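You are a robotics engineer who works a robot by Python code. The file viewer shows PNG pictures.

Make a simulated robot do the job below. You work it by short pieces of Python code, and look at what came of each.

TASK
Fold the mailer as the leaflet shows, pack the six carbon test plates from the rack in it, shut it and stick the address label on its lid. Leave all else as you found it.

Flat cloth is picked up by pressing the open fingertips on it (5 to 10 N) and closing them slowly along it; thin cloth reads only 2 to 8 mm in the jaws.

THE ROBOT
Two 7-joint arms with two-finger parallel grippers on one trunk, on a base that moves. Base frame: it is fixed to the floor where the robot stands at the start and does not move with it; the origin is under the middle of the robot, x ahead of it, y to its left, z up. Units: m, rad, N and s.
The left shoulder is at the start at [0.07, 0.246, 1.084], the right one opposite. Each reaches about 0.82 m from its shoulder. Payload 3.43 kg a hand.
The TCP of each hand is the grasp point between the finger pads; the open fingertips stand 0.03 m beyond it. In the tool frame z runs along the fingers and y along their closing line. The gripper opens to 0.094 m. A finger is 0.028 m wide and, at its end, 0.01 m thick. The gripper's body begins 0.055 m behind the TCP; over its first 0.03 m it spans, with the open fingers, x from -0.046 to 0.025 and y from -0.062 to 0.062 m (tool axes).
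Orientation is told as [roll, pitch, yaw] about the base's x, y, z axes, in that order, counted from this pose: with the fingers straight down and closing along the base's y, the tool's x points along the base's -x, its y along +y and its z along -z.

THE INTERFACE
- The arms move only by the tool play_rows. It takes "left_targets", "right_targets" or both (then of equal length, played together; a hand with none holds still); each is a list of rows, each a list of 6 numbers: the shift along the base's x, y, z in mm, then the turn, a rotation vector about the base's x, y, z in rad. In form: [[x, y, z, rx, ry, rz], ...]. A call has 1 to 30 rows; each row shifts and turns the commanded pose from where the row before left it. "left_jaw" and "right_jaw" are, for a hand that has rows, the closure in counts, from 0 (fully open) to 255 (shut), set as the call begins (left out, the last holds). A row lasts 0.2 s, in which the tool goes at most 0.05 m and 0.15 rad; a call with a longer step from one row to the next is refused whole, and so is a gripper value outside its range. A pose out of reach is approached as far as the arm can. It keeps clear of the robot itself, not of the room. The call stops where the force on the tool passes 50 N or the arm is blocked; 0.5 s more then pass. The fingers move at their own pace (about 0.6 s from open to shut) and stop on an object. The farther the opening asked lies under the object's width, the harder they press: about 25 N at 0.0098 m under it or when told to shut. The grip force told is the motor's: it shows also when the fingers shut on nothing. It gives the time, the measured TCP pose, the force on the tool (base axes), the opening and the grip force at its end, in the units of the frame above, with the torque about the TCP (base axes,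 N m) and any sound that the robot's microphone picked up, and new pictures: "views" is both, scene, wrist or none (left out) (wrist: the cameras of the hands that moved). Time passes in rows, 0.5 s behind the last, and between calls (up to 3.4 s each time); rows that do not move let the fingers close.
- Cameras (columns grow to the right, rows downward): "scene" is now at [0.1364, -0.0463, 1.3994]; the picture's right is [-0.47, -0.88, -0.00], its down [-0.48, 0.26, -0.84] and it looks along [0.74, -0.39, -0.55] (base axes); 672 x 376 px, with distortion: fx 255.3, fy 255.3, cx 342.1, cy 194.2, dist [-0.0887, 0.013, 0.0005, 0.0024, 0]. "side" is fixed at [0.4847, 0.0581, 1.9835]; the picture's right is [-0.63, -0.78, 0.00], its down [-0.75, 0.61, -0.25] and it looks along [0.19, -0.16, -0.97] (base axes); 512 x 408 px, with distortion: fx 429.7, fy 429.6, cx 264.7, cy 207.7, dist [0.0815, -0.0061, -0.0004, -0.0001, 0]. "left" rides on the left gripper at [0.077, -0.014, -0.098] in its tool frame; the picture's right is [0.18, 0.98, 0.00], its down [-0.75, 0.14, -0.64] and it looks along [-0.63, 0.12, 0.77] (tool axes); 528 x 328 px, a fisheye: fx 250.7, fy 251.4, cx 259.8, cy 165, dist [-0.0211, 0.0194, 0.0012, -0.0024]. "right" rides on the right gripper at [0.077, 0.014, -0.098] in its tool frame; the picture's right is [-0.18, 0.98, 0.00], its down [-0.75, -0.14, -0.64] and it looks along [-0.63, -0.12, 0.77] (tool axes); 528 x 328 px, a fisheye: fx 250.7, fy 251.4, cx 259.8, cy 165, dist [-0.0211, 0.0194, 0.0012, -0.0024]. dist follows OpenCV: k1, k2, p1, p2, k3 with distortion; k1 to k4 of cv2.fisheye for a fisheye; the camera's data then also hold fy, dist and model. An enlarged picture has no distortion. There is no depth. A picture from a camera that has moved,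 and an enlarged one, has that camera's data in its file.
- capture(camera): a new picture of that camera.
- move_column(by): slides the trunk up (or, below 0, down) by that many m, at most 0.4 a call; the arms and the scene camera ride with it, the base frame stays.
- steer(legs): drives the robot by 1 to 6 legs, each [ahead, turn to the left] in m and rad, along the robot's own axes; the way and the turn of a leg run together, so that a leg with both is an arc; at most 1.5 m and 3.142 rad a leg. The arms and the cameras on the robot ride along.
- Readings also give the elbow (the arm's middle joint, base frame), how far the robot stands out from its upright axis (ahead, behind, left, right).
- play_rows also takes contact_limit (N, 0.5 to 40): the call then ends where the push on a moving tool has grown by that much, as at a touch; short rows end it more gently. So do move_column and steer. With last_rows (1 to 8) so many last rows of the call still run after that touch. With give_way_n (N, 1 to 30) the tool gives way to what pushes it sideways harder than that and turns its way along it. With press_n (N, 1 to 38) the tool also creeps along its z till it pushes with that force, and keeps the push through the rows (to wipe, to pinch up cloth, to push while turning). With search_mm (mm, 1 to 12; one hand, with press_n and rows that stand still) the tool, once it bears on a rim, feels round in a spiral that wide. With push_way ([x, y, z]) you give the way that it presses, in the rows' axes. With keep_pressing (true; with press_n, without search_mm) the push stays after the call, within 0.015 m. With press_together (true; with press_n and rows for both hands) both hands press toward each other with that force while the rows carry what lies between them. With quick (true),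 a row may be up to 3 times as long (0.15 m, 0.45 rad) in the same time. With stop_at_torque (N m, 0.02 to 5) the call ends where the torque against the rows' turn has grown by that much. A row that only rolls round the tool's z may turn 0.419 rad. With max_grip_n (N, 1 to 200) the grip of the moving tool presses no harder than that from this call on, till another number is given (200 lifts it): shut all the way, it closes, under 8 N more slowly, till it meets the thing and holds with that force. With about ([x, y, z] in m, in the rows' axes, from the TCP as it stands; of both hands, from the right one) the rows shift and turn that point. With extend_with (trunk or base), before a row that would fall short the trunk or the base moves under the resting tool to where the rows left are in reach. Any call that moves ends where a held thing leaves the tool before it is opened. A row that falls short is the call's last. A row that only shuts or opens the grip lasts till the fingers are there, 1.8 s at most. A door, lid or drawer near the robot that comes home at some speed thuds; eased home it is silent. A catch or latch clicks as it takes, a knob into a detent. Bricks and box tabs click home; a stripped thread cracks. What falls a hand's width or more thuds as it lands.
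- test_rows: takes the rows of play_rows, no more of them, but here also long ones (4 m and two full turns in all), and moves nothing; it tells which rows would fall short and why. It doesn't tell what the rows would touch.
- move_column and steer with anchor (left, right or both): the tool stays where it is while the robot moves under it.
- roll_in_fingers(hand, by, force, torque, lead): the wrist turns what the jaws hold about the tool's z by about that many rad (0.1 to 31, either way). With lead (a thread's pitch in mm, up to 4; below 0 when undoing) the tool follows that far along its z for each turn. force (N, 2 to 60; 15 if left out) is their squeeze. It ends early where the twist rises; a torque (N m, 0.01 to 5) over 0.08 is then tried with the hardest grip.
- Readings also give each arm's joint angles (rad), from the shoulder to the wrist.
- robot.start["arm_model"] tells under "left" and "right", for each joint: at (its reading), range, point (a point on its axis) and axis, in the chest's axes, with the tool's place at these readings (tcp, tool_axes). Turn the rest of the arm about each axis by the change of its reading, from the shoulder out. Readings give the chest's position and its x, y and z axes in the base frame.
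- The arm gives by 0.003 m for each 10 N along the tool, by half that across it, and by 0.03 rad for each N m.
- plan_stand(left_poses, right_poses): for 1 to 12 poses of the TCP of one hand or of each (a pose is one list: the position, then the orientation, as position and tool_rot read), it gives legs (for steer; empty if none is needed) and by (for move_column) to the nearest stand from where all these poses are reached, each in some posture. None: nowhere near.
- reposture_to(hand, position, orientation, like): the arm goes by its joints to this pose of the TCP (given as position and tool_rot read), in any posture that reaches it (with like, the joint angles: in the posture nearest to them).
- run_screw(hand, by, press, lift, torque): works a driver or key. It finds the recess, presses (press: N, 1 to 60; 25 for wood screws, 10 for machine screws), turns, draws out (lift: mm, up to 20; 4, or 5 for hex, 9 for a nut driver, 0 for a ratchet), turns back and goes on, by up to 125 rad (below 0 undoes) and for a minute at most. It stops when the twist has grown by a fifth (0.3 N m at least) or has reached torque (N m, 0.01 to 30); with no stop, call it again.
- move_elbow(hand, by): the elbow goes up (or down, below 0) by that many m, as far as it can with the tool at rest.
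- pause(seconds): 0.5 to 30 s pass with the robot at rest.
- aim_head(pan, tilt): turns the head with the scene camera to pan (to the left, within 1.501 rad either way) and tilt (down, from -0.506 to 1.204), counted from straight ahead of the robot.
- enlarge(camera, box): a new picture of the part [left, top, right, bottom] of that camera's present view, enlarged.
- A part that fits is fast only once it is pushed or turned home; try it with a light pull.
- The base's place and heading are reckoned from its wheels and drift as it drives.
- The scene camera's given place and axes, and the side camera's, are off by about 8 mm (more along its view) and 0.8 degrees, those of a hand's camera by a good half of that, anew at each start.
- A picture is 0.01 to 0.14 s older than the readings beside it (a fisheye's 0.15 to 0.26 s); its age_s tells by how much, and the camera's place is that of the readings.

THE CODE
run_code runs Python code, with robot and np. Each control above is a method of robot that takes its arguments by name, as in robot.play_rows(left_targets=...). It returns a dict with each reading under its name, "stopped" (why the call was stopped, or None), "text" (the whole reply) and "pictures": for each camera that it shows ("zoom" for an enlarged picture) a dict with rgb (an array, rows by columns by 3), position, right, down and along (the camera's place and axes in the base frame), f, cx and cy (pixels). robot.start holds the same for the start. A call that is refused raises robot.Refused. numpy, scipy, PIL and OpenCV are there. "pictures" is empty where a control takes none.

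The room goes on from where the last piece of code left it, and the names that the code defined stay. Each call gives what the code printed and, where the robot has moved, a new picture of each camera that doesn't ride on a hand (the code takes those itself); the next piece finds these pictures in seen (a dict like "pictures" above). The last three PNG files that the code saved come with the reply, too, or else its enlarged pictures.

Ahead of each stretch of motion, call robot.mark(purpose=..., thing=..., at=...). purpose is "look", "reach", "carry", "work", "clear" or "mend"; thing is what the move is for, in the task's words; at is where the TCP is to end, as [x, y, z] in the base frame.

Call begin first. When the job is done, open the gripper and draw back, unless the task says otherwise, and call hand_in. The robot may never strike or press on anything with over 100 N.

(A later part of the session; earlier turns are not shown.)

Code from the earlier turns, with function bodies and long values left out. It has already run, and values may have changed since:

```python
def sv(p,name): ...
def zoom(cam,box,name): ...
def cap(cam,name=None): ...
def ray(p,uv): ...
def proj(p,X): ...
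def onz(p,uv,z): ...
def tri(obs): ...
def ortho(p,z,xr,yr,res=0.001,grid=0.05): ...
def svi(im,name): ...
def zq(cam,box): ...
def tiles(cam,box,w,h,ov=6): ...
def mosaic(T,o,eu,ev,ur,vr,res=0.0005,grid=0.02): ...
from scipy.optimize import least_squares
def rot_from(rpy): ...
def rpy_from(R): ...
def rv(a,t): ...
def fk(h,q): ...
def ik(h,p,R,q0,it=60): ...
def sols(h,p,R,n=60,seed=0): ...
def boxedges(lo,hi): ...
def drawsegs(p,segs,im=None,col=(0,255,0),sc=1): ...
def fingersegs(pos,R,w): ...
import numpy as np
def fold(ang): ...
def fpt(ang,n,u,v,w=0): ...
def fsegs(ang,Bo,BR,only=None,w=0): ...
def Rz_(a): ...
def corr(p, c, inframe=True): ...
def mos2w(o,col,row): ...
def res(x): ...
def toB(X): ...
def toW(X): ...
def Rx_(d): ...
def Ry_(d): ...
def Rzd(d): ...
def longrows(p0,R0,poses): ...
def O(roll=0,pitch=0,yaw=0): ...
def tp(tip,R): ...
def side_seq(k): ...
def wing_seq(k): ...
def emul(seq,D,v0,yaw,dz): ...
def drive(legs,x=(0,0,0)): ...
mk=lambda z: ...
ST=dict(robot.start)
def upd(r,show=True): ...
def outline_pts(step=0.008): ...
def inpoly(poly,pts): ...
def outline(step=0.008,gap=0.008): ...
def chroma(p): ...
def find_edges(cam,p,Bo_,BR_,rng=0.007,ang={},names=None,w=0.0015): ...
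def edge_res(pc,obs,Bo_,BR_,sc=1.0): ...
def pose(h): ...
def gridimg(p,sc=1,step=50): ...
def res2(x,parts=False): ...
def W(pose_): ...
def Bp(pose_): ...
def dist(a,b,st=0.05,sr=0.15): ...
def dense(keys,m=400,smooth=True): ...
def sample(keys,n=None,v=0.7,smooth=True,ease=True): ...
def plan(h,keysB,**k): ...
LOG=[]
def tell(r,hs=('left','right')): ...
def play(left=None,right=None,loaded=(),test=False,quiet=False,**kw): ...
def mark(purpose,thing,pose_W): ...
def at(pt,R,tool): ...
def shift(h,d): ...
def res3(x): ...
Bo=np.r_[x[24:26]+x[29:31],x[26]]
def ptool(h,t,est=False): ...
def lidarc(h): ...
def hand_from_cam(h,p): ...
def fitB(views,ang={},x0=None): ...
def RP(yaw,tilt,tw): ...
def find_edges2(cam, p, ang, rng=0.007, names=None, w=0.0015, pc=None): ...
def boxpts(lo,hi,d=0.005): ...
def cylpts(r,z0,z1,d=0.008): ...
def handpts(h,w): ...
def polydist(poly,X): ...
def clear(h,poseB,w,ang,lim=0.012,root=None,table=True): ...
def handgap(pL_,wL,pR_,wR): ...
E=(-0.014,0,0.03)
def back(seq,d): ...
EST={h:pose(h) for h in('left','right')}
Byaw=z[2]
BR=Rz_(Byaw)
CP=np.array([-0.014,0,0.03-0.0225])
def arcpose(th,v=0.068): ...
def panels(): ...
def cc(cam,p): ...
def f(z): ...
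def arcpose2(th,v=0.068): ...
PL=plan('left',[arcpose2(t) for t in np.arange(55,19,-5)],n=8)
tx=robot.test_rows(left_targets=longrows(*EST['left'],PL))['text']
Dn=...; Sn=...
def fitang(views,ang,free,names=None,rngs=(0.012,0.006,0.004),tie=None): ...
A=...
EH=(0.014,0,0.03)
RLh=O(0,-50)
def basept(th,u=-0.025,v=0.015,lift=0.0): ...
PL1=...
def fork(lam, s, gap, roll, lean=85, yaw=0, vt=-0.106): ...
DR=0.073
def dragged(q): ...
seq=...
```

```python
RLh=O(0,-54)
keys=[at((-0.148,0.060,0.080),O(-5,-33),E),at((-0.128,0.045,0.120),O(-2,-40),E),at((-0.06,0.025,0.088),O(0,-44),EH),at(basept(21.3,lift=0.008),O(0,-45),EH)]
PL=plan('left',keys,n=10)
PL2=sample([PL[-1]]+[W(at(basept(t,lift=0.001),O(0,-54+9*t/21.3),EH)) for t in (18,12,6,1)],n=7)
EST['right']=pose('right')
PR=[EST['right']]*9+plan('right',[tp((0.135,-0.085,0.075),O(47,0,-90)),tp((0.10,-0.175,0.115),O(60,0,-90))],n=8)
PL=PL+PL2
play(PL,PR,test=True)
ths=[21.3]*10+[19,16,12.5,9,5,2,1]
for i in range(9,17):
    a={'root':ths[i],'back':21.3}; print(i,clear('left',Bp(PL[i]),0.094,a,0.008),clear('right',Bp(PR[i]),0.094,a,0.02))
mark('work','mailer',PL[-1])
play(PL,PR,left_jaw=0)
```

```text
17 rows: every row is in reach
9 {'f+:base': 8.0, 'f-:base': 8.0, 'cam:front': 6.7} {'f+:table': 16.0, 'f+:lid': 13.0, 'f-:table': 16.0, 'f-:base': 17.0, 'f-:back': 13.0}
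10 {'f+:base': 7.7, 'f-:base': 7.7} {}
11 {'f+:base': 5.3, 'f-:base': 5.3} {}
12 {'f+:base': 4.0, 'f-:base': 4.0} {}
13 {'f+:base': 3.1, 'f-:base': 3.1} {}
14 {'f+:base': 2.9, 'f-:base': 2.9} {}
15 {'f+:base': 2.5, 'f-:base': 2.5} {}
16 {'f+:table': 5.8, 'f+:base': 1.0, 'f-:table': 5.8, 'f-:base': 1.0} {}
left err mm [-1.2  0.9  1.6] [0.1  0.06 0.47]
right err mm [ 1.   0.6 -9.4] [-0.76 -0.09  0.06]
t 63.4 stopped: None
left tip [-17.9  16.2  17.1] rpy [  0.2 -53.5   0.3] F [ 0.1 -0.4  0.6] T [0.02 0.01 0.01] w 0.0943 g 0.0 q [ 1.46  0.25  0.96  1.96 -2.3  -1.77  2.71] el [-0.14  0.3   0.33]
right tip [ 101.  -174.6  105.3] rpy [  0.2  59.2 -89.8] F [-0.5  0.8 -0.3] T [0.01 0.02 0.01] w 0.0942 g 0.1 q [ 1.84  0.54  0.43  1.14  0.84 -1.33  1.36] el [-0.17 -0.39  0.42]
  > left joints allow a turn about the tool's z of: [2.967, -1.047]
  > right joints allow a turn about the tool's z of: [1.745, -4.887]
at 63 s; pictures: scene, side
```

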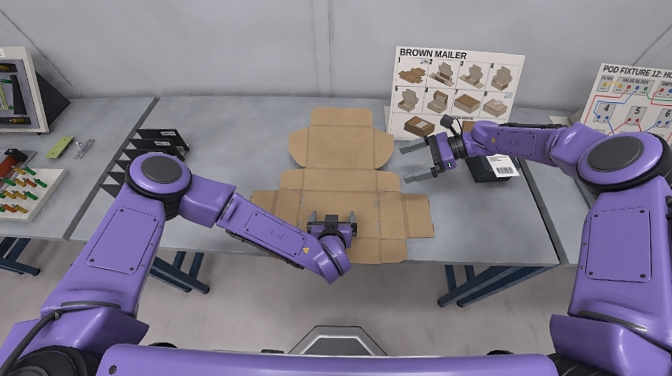

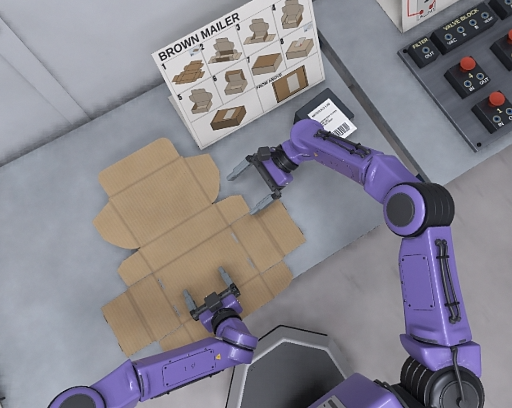

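```python
EST['right']=pose('right')
def fitall(views,ang,free,names=None,rngs=(0.012,0.006,0.004),setB=True,prior=0.05):
    global Bo,BR,Byaw
    ang=dict(ang); keep=(Bo.copy(),Byaw)
    for rng in rngs:
        V=[find_edges2(c,p,ang,rng,names) for c,p in views]
        def f(z):
            a=dict(ang); a.update(zip(free,z[3:])); P,T=fold(a); r=[]
            b=Bo+[z[0]/1000,z[1]/1000,0]; Rb=Rz_(Byaw+np.radians(z[2]))
            for pc,ob in V:
                if ob: r.append(edge_res(pc,[(e,T[n][0]@X+T[n][1],T[n][0]@nn,T[n][0][:,2]) for e,n,X,nn in ob],b,Rb))
            return np.concatenate(r+[z[:3]*0.05,(z[3:]-np.array([ang.get(k,0) for k in free]))*prior])
        s=least_squares(f,[0,0,0]+[ang.get(k,0) for k in free],loss='soft_l1',f_scale=0.7); med=np.median(np.abs(f(s.x)))
        ang.update(zip(free,s.x[3:])); Bo=Bo+[s.x[0]/1000,s.x[1]/1000,0]; Byaw+=np.radians(s.x[2]); BR=Rz_(Byaw)
    print('moved mm',((Bo-keep[0])@BR*1000).round(1)[:2],'deg',round(np.degrees(Byaw-keep[1]),2),{k:round(float(v),1) for k,v in ang.items()},[len(o) for _,o in V],'med',med.round(2))
    if not setB: Bo,Byaw=keep; BR=Rz_(Byaw)
    return ang
def show(cam,p,ang,name,sc=2,w=0.0015,only=None): svi(drawsegs(cc(cam,p),fsegs(ang,Bo,BR,w=w,only=only),sc=sc),name)
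Sn=zq('scene',[235,100,450,280]); Dn=zq('side',[85,130,315,370]); Rn_=cap('right')
A=fitall([('scene',Sn),('side',Dn)],{'back':20},['back','lid'])
show('scene',Sn,A,'z1.png'); show('right',Rn_,A,'z2.png')
# table edge in the reckoned frame
TE=[toW([-0.125,0.2,0]),toW([-0.137,-0.2,0])]
pz=cc('side',zq('side',[280,75,370,160])); sv(pz,'z3.png')
```

```text
moved mm [-0.7 -0.4] deg -0.07 {'back': 22.5, 'lid': -2.7} [126, 136] med 0.3
at 63 s; pictures: z1.png, z2.png, z3.png
```

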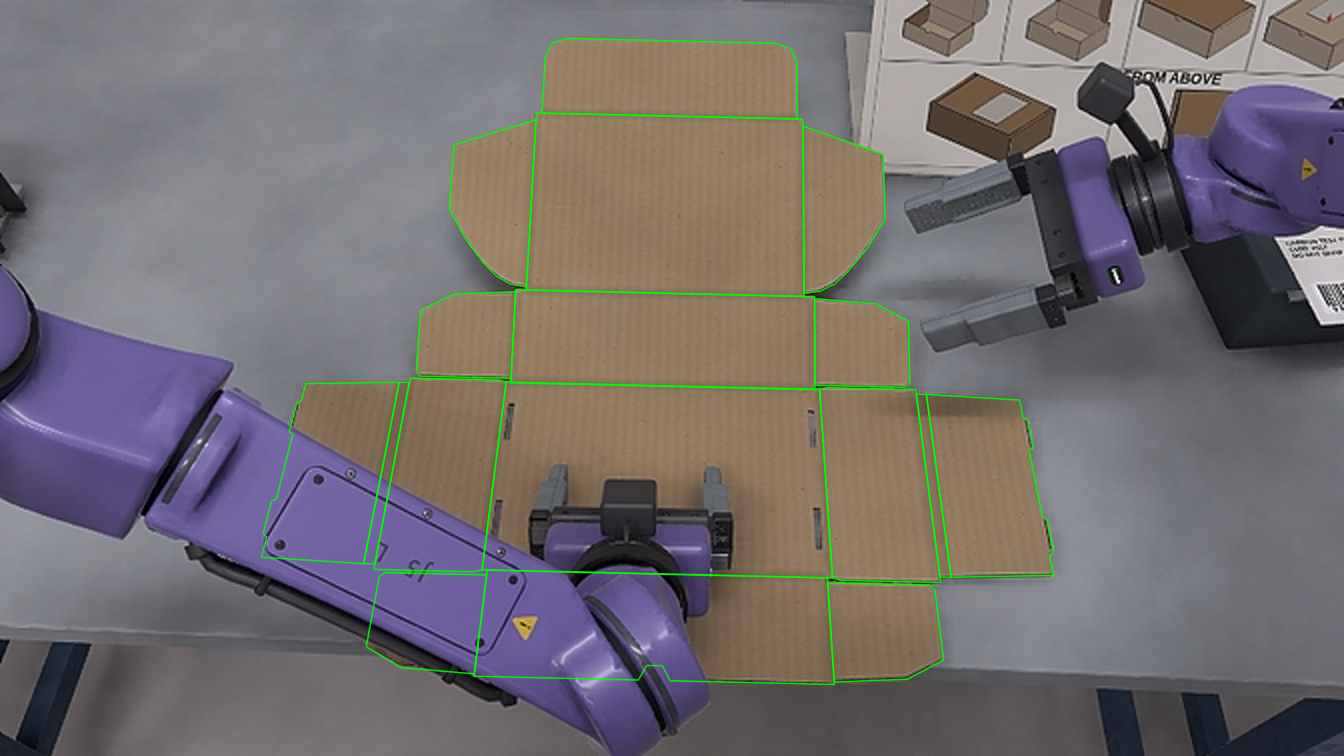

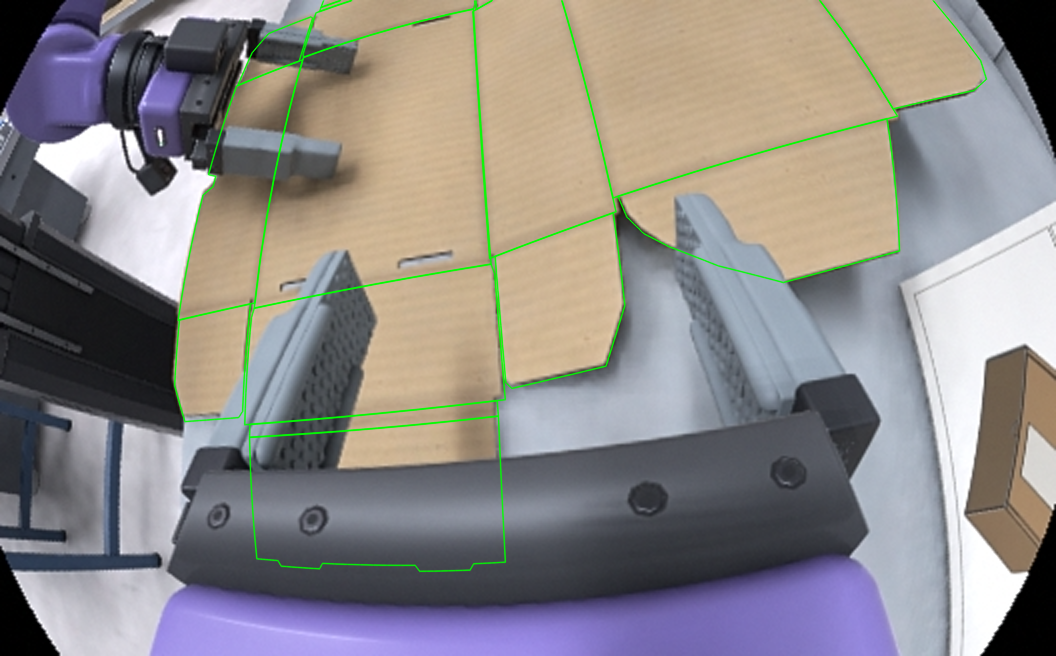

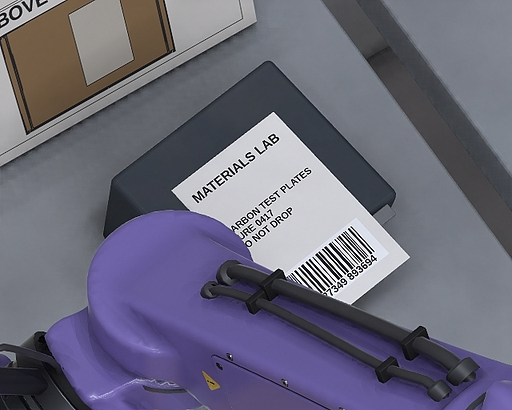

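```python
DISP=onz(pz,[(112,179),(270,60),(397,197),(228,318)],0.923); print('dispenser',toB(DISP))
p0,R0_=Bp(EST['left'])
k0=(p0+[0,0,-0.004],R0_)
def rotabout(q,deg,c=(0,0,0),d=(0,0,0)): Q=Rzd(deg); c=np.array(c); return (Q@(q[0]-c)+c+np.array(d),Q@q[1])
k1=rotabout(k0,-1.7,d=(-0.073,0,0))
P=[W(k0)]*4+sample([W(k0),W(k1)],n=9)
play(P,test=True)
mark('work','mailer',P[-1])
play(P,press_n=8,push_way=[0,0,-1],keep_pressing=True)
Bo=toW([-0.073,0,0]); Byaw+=np.radians(-1.7); BR=Rz_(Byaw)
Sn=zq('scene',[230,120,455,310]); Dn=zq('side',[100,150,330,390])
A=fitall([('scene',Sn),('side',Dn)],A,['back','lid'],rngs=(0.015,0.008,0.004))
show('scene',Sn,A,'z1.png'); print(toB(TE),toB(DISP))
```

```text
dispenser [[ 0.228  -0.4267  0.0716]
 [ 0.2406 -0.5424  0.0716]
 [ 0.1333 -0.5536  0.0716]
 [ 0.1248 -0.4339  0.0716]]
13 rows: every row is in reach
t 66.6 stopped: None
left tip [-88.5  16.8  13.1] rpy [ -0.1 -54.1  -1.5] F [3.8 0.6 9.1] T [ 0.04 -0.26  0.01] w 0.0943 g 0.1 q [ 1.37  0.23  0.93  2.11 -2.27 -2.03  2.89] el [-0.15  0.29  0.3 ]
right tip [ 101.9 -174.2  105.3] rpy [  0.2  59.2 -89.7] F [-0.3 -0.6  0.4] T [ 0.01  0.02 -0.01] w 0.0942 g 0.1 q [ 1.84  0.54  0.43  1.14  0.84 -1.33  1.36] el [-0.17 -0.39  0.42]
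  > left joints allow a turn about the tool's z of: [2.967, -0.698]
moved mm [53.7  0.4] deg 0.42 {'back': -25.0, 'lid': 70.8} [67, 86] med 0.32
[[-0.1101  0.1984  0.    ]
 [-0.1132 -0.2017  0.    ]] [[ 0.2568 -0.4202  0.0716]
 [ 0.272  -0.5356  0.0716]
 [ 0.1649 -0.5492  0.0716]
 [ 0.1538 -0.4297  0.0716]]
at 67 s; pictures: scene, side, z1.png
```

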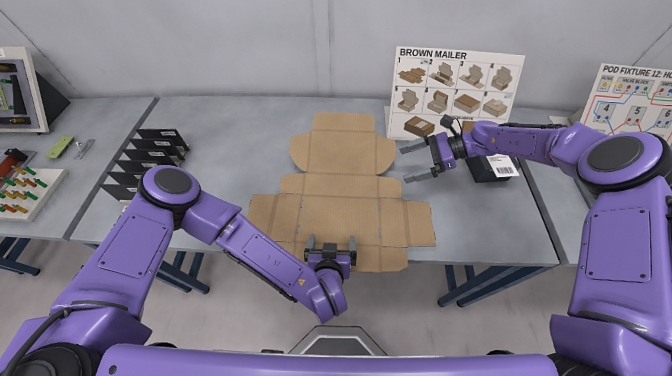

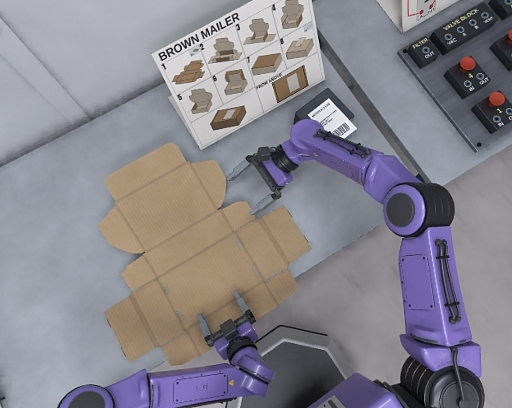

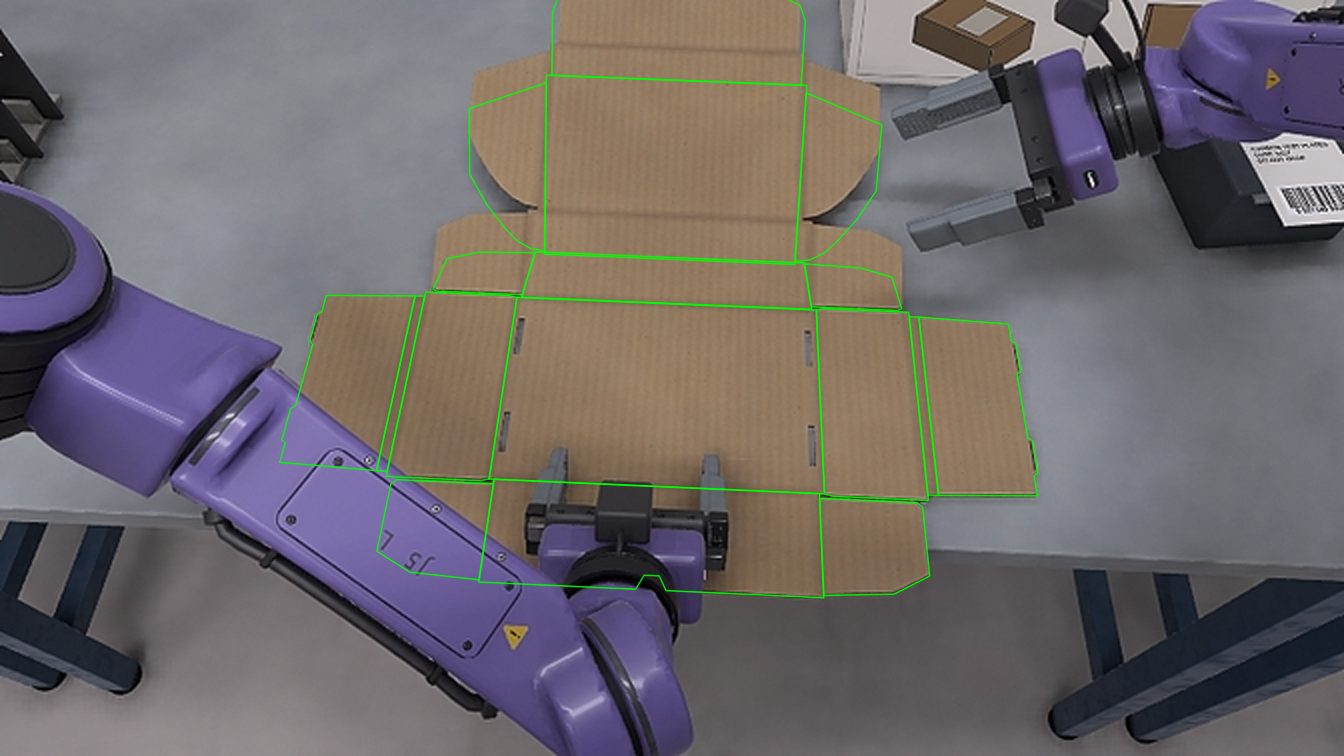

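```python
A=fitall([('scene',Sn),('side',Dn)],{'back':22.5,'lid':-2.7},['back','lid'],rngs=(0.008,0.004))
TEDGE=float(toB(TE)[:,0].mean()); print(TEDGE,ptool('left',EH), 'shoulder',toB(np.array(ST['chest position'])+np.array(ST['chest axes']).T@[0.07,-0.246,0]))
def forkp(lam,s,gap,roll,up=5,sweep=0,vt=-0.106):
    # sweep: turn in the panel's plane (wrist toward the crease); up: wrist lifted off the panel's plane
    l=np.radians(lam); e=np.array([np.cos(l),0,np.sin(l)]); n=np.array([np.sin(l),0,-np.cos(l)])
    R=rv(n,np.radians(sweep))@Ry_(90-roll)@O(90,0,-90); R=Rx_(-up)@R
    pt=np.array([0.0763,vt,0])+s*e+(gap+0.0015)*n
    xs=min((-0.014,0.014),key=lambda x:(R@[x,0,0])@n)
    return (pt-R@[0,0.047,0.03]-n*((R@[xs,0,0])@n),R)
sh=toB(np.array(ST['chest position'])+np.array(ST['chest axes']).T@[0.07,-0.246,0])
for s_,sw,up,gap in ((0.115,12,7,0.009),(0.11,15,7,0.009),(0.11,20,8,0.009),(0.12,20,8,0.010),(0.125,25,9,0.011)):
    q=forkp(21.5,s_,gap,22,up,sw); wr=q[0]-0.19*q[1][:,2]
    print(s_,sw,up,wr.round(3),np.linalg.norm(wr-sh).round(3),clear('right',q,0.094,A,0.02))
```

```text
moved mm [-0.2 -0.1] deg 0.03 {'back': 21.2, 'lid': -3.4} [104, 136] med 0.25
-0.11146993337345233 [-0.0776  0.0163  0.0018] shoulder [-0.3956 -0.2541  0.3766]
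0.115 12 7 [ 0.127 -0.316  0.085] 0.602 {'f+:table': 14.7, 'f+:lid': 5.3, 'f+:dustR': -0.2, 'body:table': 12.7, 'body:beR': 2.1}
0.11 15 7 [ 0.112 -0.314  0.079] 0.592 {'f+:table': 12.4, 'f+:lid': 5.8, 'f+:beR': 13.8, 'f+:dustR': 0.8, 'body:table': 9.1, 'body:beR': 1.2, 'wrist:table': 19.2}
0.11 20 8 [ 0.095 -0.308  0.075] 0.579 {'f+:table': 11.8, 'f+:back': 19.6, 'f+:lid': 6.2, 'f+:beR': 8.6, 'f+:dustR': 0.7, 'body:table': 7.3, 'body:beR': 0.5, 'wrist:table': 15.8}
0.12 20 8 [ 0.105 -0.308  0.077] 0.586 {'f+:table': 14.5, 'f+:lid': 6.5, 'f+:beR': 17.9, 'f+:dustR': 0.6, 'body:table': 10.1, 'body:beR': 0.5, 'wrist:table': 18.5}
0.125 25 9 [ 0.093 -0.301  0.074] 0.577 {'f+:table': 14.0, 'f+:lid': 7.5, 'f+:beR': 16.8, 'f+:dustR': 0.9, 'body:table': 8.4, 'body:beR': -0.5, 'wrist:table': 14.7, 'wrist:inR': 20.0}
at 67 s; pictures: none, as the robot has not moved
```

```python
EST['left']=pose('left'); EST['left']=(EST['left'][0]+[0,0,-0.004],EST['left'][1])
lam=19.8
e0=forkp(lam,0.122,0.013,30,25,15,-0.190); e1=forkp(lam,0.124,0.012,24,14,15,-0.150); e2=forkp(lam,0.125,0.008,22,6.5,15,-0.110)
PR=plan('right',[tp((0.15,-0.2,0.09),forkp(lam,0.122,0.013,50,28,10)[1]),e0],n=11)
PL=plan('left',[at((-0.065,0.016,0.013),RLh,EH),at((-0.036,0.015,0.013),RLh,EH),at((-0.028,0.015,0.004),RLh,EH)],n=6)
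play(PL,PR,test=True)
for i,b in enumerate(PR): print(i,clear('right',Bp(b),0.094,A,0.012),(Bp(b)[0]-0.19*Bp(b)[1][:,2]).round(3))
PR2=sample([W(e0),W(e1),W(e2)],n=6)
for i,b in enumerate(PR2): print(i,clear('right',Bp(b),0.094,A,0.012),(Bp(b)[0]-0.19*Bp(b)[1][:,2]).round(3))
arc=[forkp(l,0.125-0.013*min(1,(l-20)/70),0.0,min(l,90),6.5,15*max(0,1-(l-20)/50),-0.110+0.003*min(1,(l-20)/50)) for l in np.arange(22,133,10)]
for l,q in zip(np.arange(22,133,10),arc): print(l,clear('right',q,0.094,{'back':l},0.012))
print(robot.test_rows(right_targets=longrows(*EST['right'],[PR[4],PR[-1],PR2[2],PR2[-1]]+[W(q) for q in arc]))['text'])
```

```text
11 rows: every row is in reach
0 {} [ 0.128 -0.366  0.216]
1 {} [ 0.127 -0.377  0.212]
2 {} [ 0.124 -0.386  0.206]
3 {} [ 0.122 -0.393  0.2  ]
4 {} [ 0.119 -0.396  0.194]
5 {} [ 0.117 -0.398  0.187]
6 {} [ 0.114 -0.397  0.181]
7 {} [ 0.115 -0.395  0.169]
8 {} [ 0.117 -0.387  0.154]
9 {} [ 0.119 -0.378  0.14 ]
10 {'f+:table': 10.7} [ 0.12  -0.372  0.133]
0 {'f+:table': 10.9} [ 0.122 -0.371  0.128]
1 {'f+:table': 11.6} [ 0.124 -0.366  0.119]
2 {'f+:dustR': 9.7} [ 0.125 -0.356  0.108]
3 {'f+:dustR': 6.0} [ 0.126 -0.343  0.096]
4 {'f+:dustR': 3.5} [ 0.126 -0.328  0.086]
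5 {'f+:lid': 9.4, 'f+:dustR': 2.5, 'body:table': 11.5, 'body:beR': 3.5} [ 0.126 -0.318  0.081]
22 {'f+:lid': 0.7, 'f+:dustR': -1.5, 'body:beR': 5.3}
32 {'f+:lid': 0.6, 'f+:dustR': -1.5, 'body:beR': 10.7}
42 {'f+:lid': 0.5, 'f+:dustR': -1.5}
52 {'f+:lid': 0.6, 'f+:dustR': -1.5}
62 {'f+:lid': -0.0, 'f+:dustR': -1.4}
72 {'f+:lid': 0.0, 'f+:dustR': -1.5}
82 {'f+:lid': -0.0, 'f+:dustR': -1.0}
92 {'f+:lid': 0.5, 'f+:dustR': -0.0}
102 {'f+:lid': 0.9, 'f+:dustR': -0.0}
112 {'f+:lid': 0.9, 'f+:dustR': -0.0}
122 {'f+:lid': 0.9, 'f+:dustR': -0.0}
132 {'f+:lid': 0.9, 'f+:dustR': -0.0}
every row is in reach
at 67 s; pictures: scene, side
```

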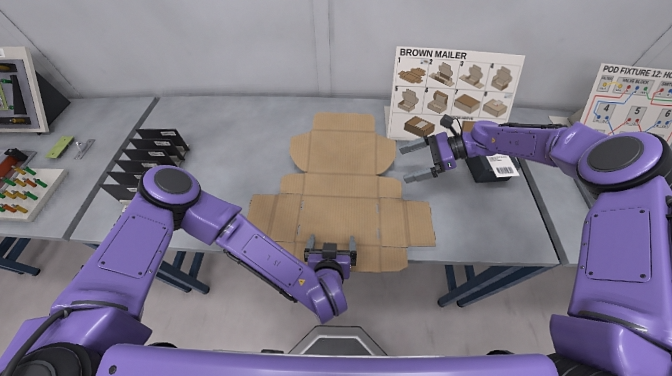

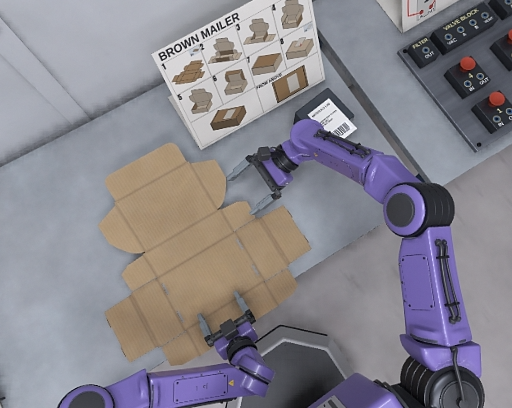

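```python
mark('reach','mailer lid',PR[-1])
play(PL,PR)
t=shift('left',(0,0,-0.003))
mark('work','mailer',t)
play(left=[t]*7,press_n=22,push_way=[0,0,-1],keep_pressing=True)
Sn=zq('scene',[230,100,455,290]); Dn=zq('side',[90,135,330,380]); Rn_=cap('right')
A=fitall([('scene',Sn),('side',Dn)],A,['back','lid'],rngs=(0.008,0.004))
show('right',Rn_,A,'z1.png'); sv(zq('scene',[380,110,530,215]),'z2.png'); print(ptool('left',EH))
```

```text
left err mm [-1.5 -0.4 -0.6] [ 0.    0.54 -0.11]
right err mm [-1.1  0.8  1. ] [-0.14  0.06 -0.  ]
t 69.3 stopped: None
left tip [-21.4  14.5  14.5] rpy [ -0.  -53.5  -0.1] F [-0.2  0.4 -0.6] T [-0.05  0.   -0.02] w 0.0943 g 0.0 q [ 1.4   0.27  0.98  2.01 -2.34 -1.83  2.71] el [-0.13  0.3   0.31]
right tip [ 172.8 -170.    61.6] rpy [-66.6  33.3 178.4] F [ 0.7 -0.5 -0.5] T [-0.01  0.03 -0.02] w 0.0942 g 0.0 q [ 1.58  0.52  0.51  0.95  1.17 -1.27  2.15] el [-0.14 -0.38  0.36]
  > left joints allow a turn about the tool's z of: [2.967, -0.873]
  > right joints allow a turn about the tool's z of: [0.873, -5.411]
t 70.8 stopped: None
left tip [-22.2  12.   11.1] rpy [  0.  -54.8   0. ] F [-0.4  0.5 21.6] T [ 0.08 -0.35 -0.02] w 0.0943 g 0.1 q [ 1.38  0.26  0.97  1.99 -2.36 -1.85  2.73] el [-0.13  0.3   0.31]
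right tip [ 171.  -171.2   62.9] rpy [-66.6  33.4 178.4] F [-0.7  0.3 -0.3] T [ 0.03 -0.04  0.01] w 0.0942 g 0.0 q [ 1.58  0.52  0.51  0.95  1.17 -1.27  2.15] el [-0.13 -0.38  0.36]
  > left joints allow a turn about the tool's z of: [2.793, -0.873]
moved mm [-0.5  0. ] deg -0.0 {'back': 21.2, 'lid': -3.2} [127, 147] med 0.26
[-0.0298  0.012  -0.0003]
at 71 s; pictures: scene, side, z1.png, z2.png
```

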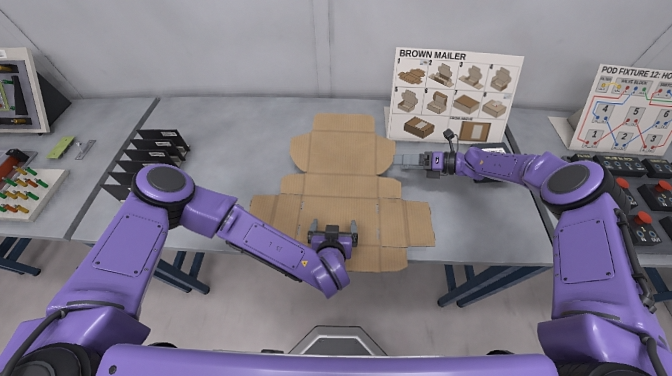

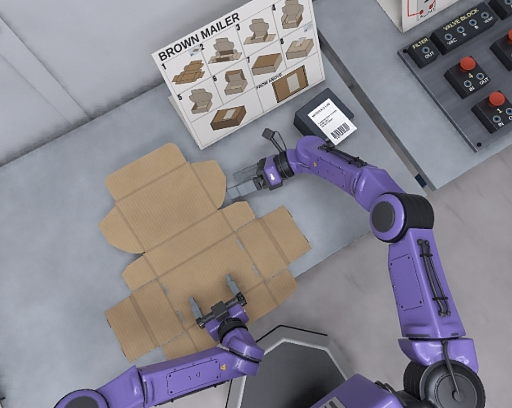

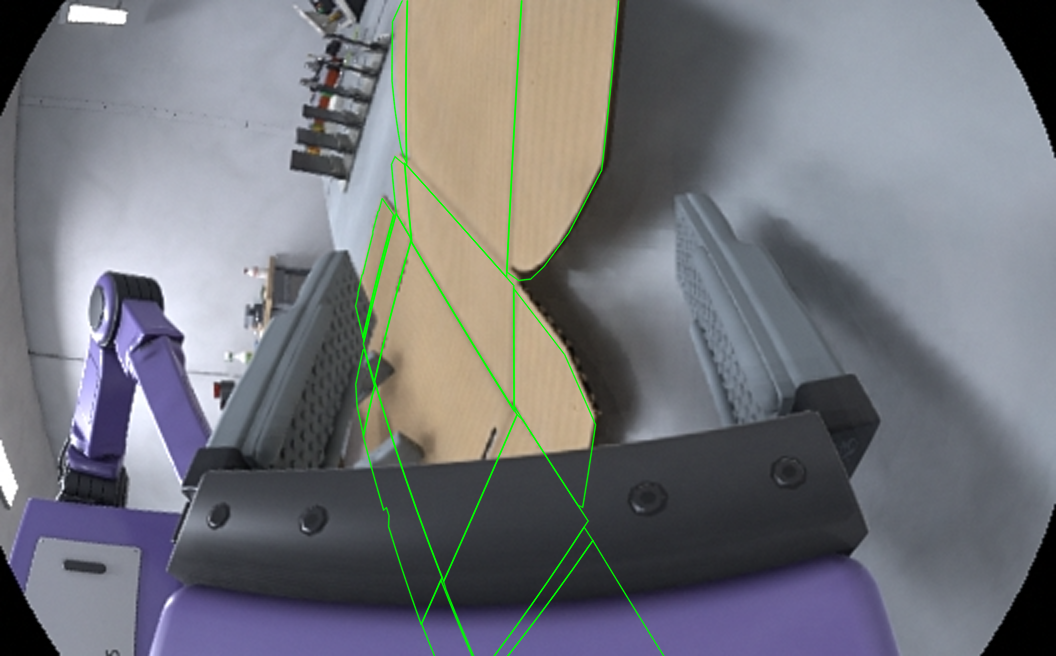

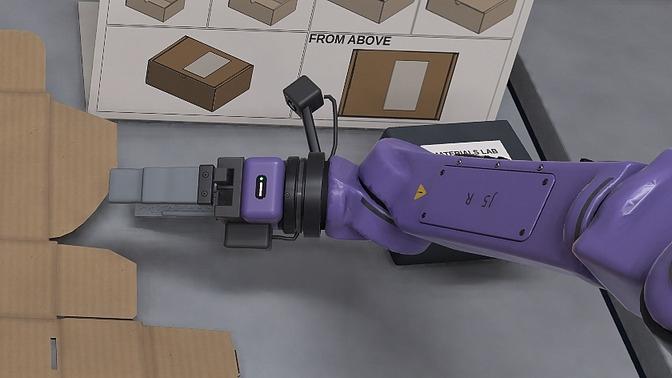

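```python
def arcq(l):
    f=lambda a,b:min(1,max(0,(l-a)/(b-a)))
    return forkp(l,0.125-0.013*f(20,90),0.0,min(l,90),6.5,15*(1-f(20,70)),-0.110+0.008*f(35,80))
e1=forkp(lam,0.124,0.012,24,14,15,-0.150); e2=forkp(lam,0.125,0.008,22,6.5,15,-0.110)
P1=plan('right',[e1,e2],n=6)
P2=sample([P1[-1]]+[W(arcq(l)) for l in np.arange(22,123,5)],n=17)
P=P1+P2+[P2[-1]]*4
tx=robot.test_rows(right_targets=longrows(*EST['right'],P))['text']; print(tx)
print(clear('left',Bp(pose('left')),0.094,{'back':118,'lid':14},0.04,table=False))
if tx.startswith('every'):
    mark('work','mailer back wall',P[-1]); play(right=P)
    print([l for l in LOG[-1].split('\n') if 'mean' in l])
    Sn=zq('scene',[230,100,455,290]); Dn=zq('side',[90,135,330,380]); Rn_=cap('right')
    A={'back':118,'lid':12}
    show('right',Rn_,A,'z1.png',w=0); show('scene',Sn,A,'z2.png',w=0); show('side',Dn,A,'z3.png',w=0)
```

```text
every row is in reach
{'f+:base': -1.2, 'f+:front': 25.1, 'f-:base': -1.2, 'f-:front': 25.1, 'body:front': 38.2, 'cam:front': 18.8}
right err mm [-1.9  0.2  0.3] [ 0.33 -0.18 -0.23]
t 76.3 stopped: None
left tip [-21.4  12.1  11.2] rpy [  0.  -54.8   0. ] F [-0.2 -0.5 20.6] T [ 0.08 -0.3   0.  ] w 0.0943 g 0.0 q [ 1.38  0.26  0.97  2.   -2.35 -1.85  2.73] el [-0.13  0.3   0.31]
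right tip [ -24.3 -101.8  100.2] rpy [  1.7  83.8 -88.6] F [1.6 0.8 0.6] T [-0.04 -0.01 -0.05] w 0.0942 g 0.0 q [ 1.76  0.83  0.52  1.72  1.01 -1.18  0.82] el [-0.18 -0.45  0.39]
  > right joints allow a turn about the tool's z of: [2.269, -4.189]
['left_mean force: [0.8, -0.29, 20.65]', 'right_mean force: [1.41, 0.34, -0.16]']
at 76 s; pictures: scene, side, z1.png, z2.png, z3.png
```

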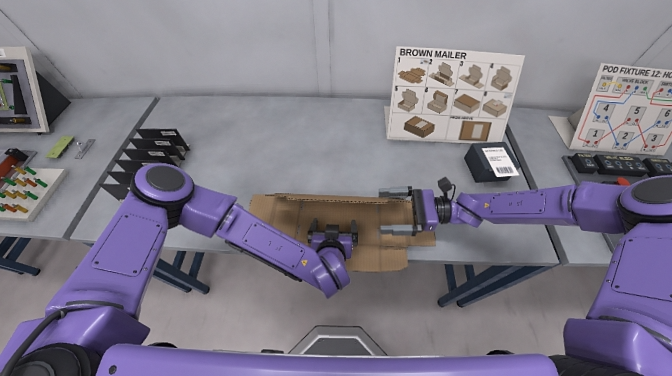

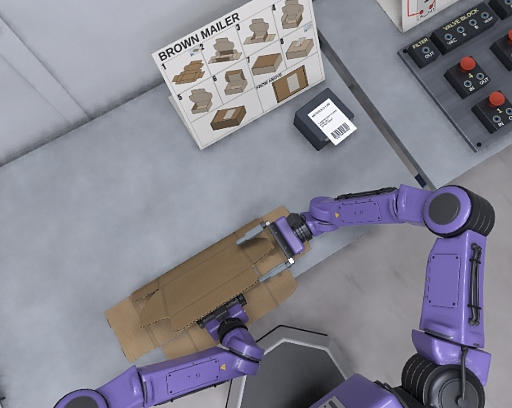

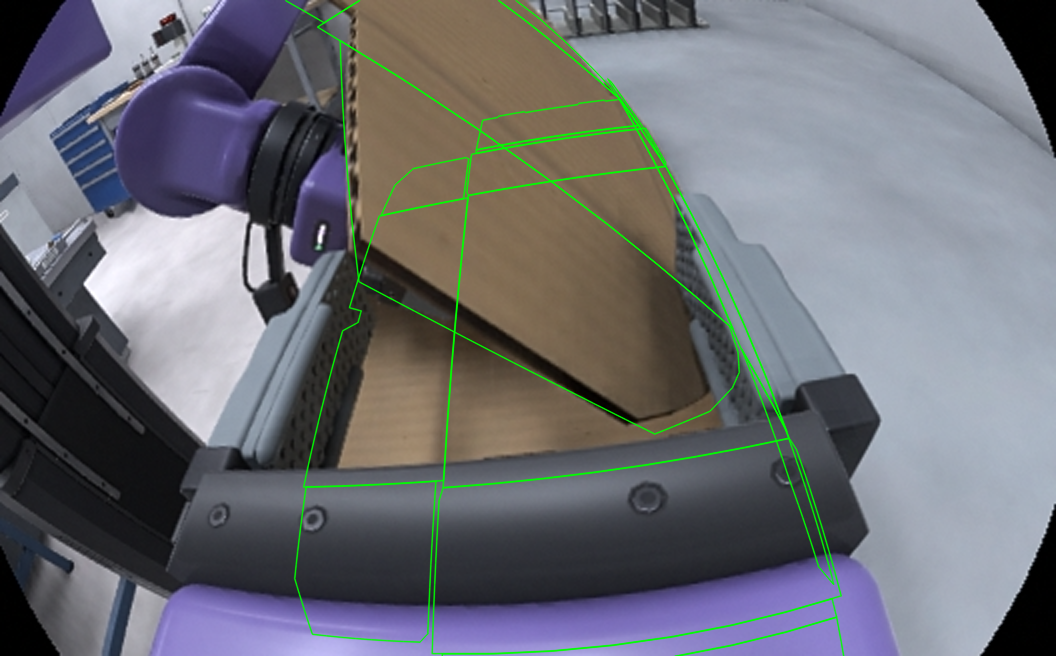

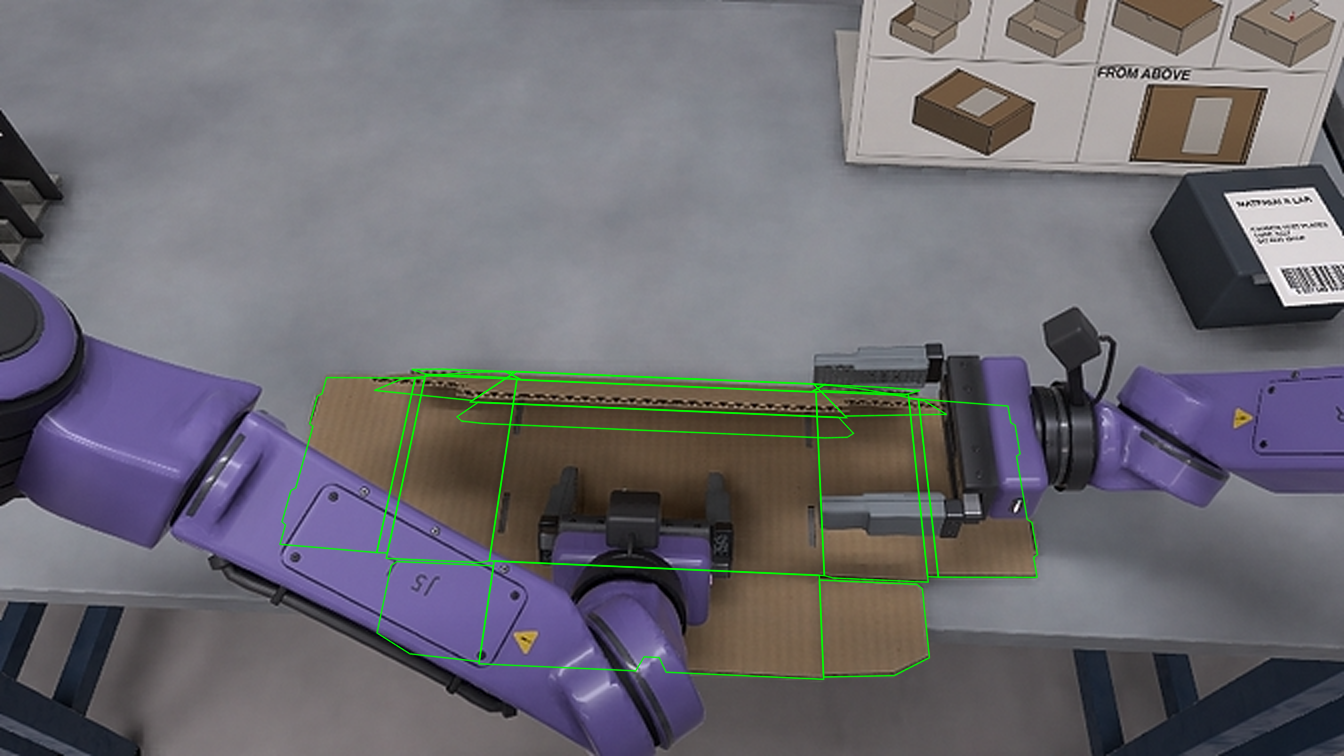

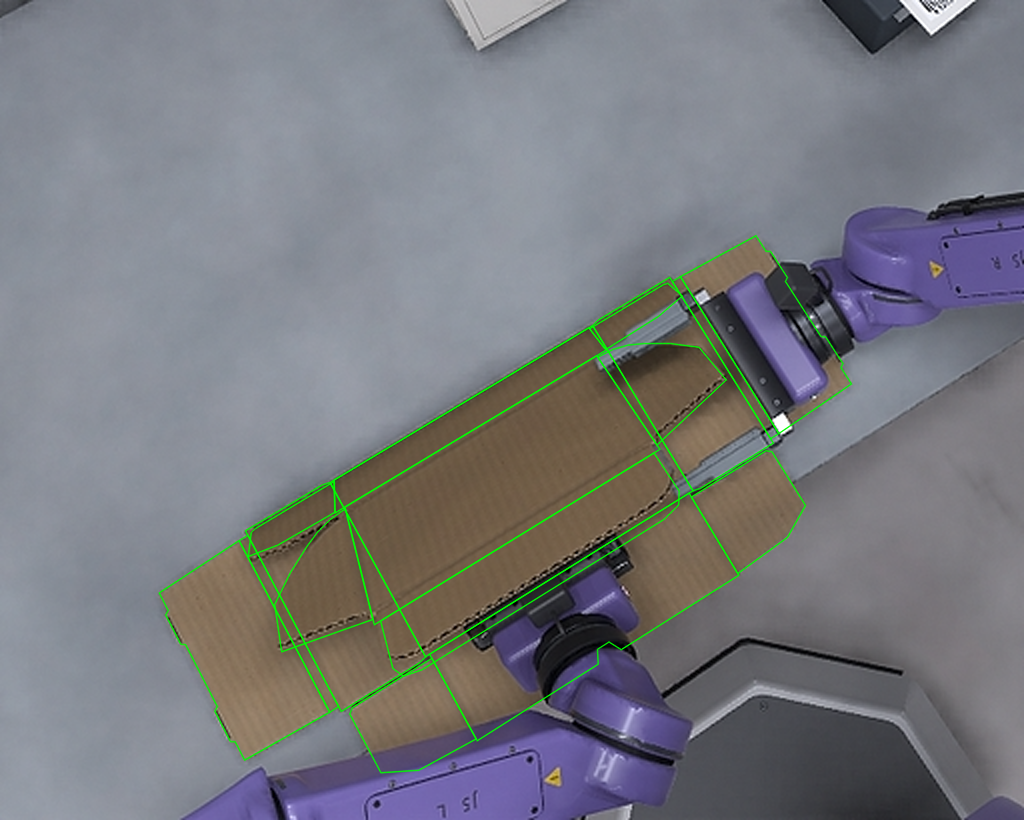

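```python
P=plan('right',[arcq(l) for l in (112,100,90,80)]+[forkp(74,0.114,0,88,6.5,0,-0.104)],n=7)
play(right=P,test=True)
mark('work','mailer back wall',P[-1]); play(right=P)
Sn=zq('scene',[230,60,455,290]); Dn=zq('side',[90,135,330,380]); Rn_=cap('right')
A=fitall([('scene',Sn),('side',Dn)],{'back':85,'lid':0},['back','lid'],rngs=(0.02,0.012,0.008,0.004))
show('right',Rn_,A,'z1.png',w=0); show('scene',Sn,A,'z2.png'); show('side',Dn,A,'z3.png',w=0)
```

```text
7 rows: every row is in reach
right err mm [ 1.  -1.2 -1. ] [-0.07 -0.   -0.12]
t 78.9 stopped: None
left tip [-21.7  12.1  11.2] rpy [  0.  -54.8   0. ] F [-0.5  0.2 20.5] T [ 0.09 -0.34  0.02] w 0.0943 g 0.0 q [ 1.38  0.26  0.97  2.   -2.35 -1.85  2.73] el [-0.13  0.3   0.31]
right tip [  66.5 -105.   108.9] rpy [ -16.8   83.1 -107.1] F [ 0.5  0.2 -0.8] T [-0.03 -0.02  0.02] w 0.0942 g 0.0 q [ 1.66  0.66  0.63  1.34  1.07 -1.36  1.12] el [-0.15 -0.41  0.38]
  > right joints allow a turn about the tool's z of: [1.92, -4.887]
moved mm [0.1 0.3] deg 0.04 {'back': 58.0, 'lid': 31.0} [75, 82] med 0.37
at 79 s; pictures: scene, side, z1.png, z2.png, z3.png
```

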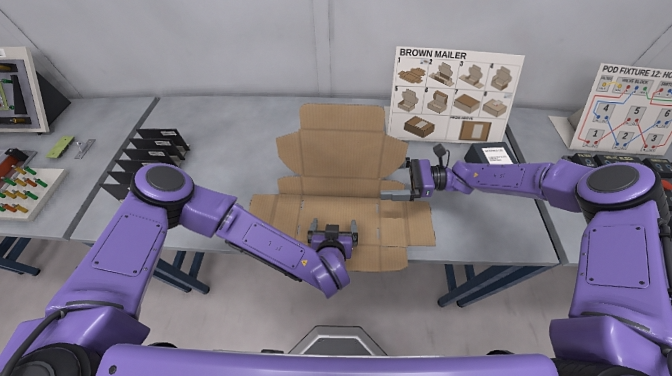

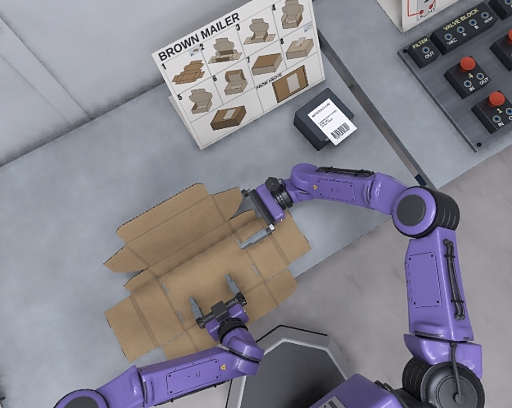

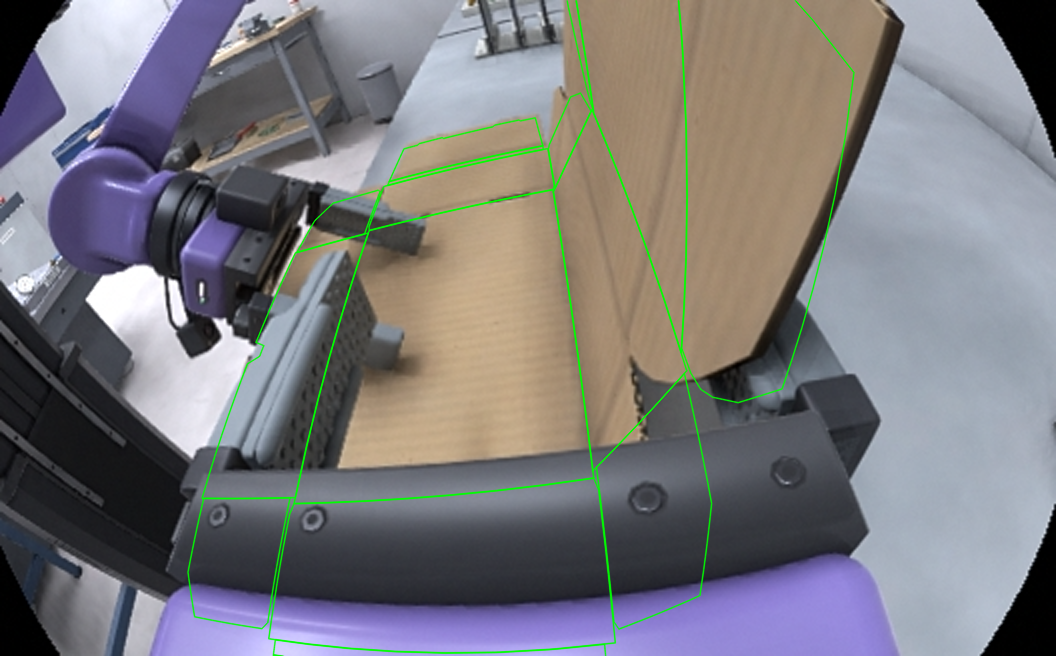

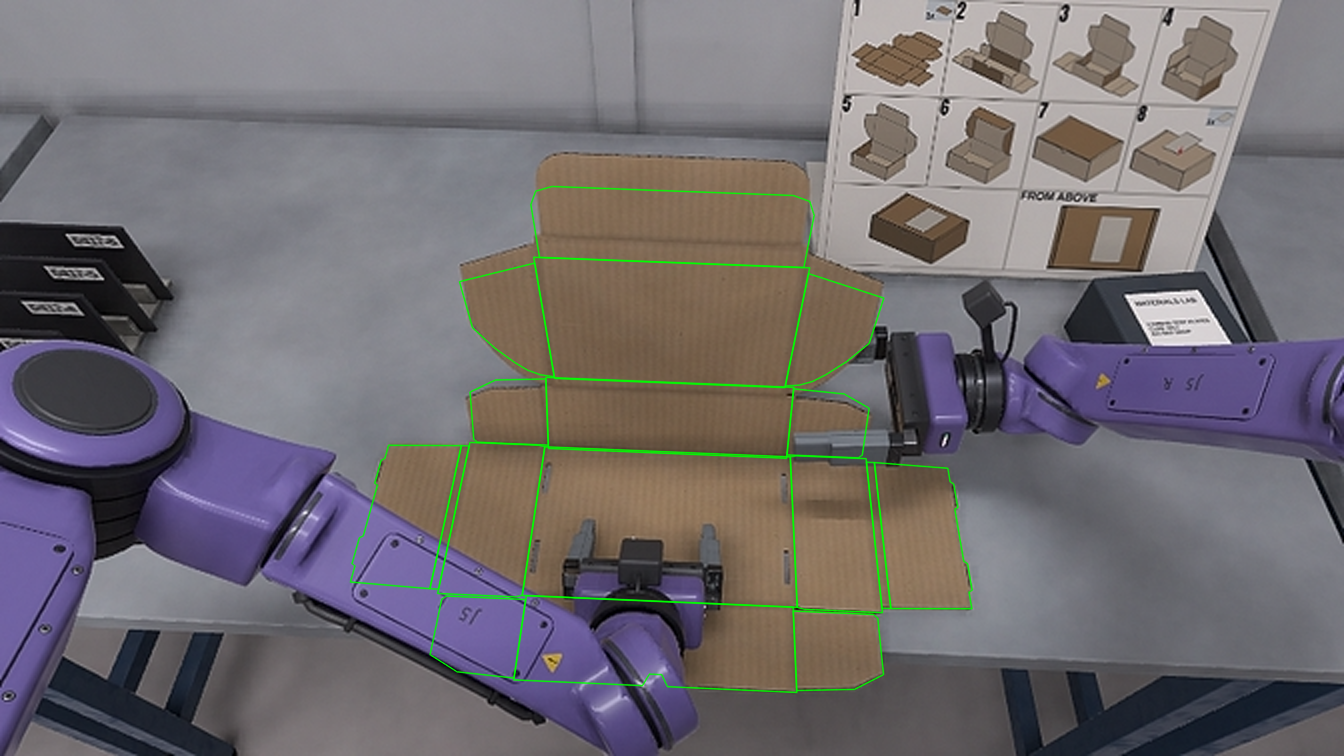

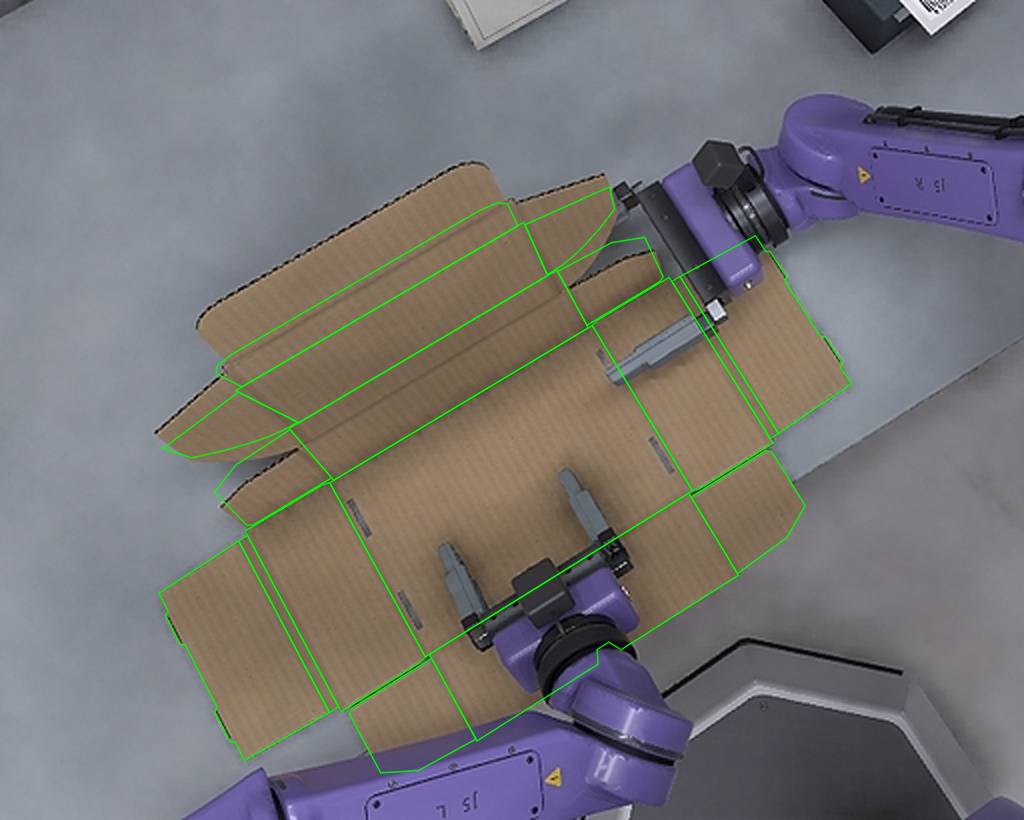

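```python
A=fitall([('scene',Sn),('side',Dn)],{'back':76,'lid':0},['back','lid'],rngs=(0.006,0.004))
print(clear('right',Bp(pose('right')),0.094,A,0.02))
show('right',Rn_,A,'z1.png'); show('side',Dn,A,'z2.png'); sv(zq('side',[205,225,260,275]),'z3.png')
```

```text
moved mm [ 0.1 -0. ] deg -0.01 {'back': 73.4, 'lid': 1.5} [120, 138] med 0.35
{'f+:lid': 1.0, 'f+:dustR': -0.9, 'body:dustR': 15.4}
at 79 s; pictures: z1.png, z2.png, z3.png
```

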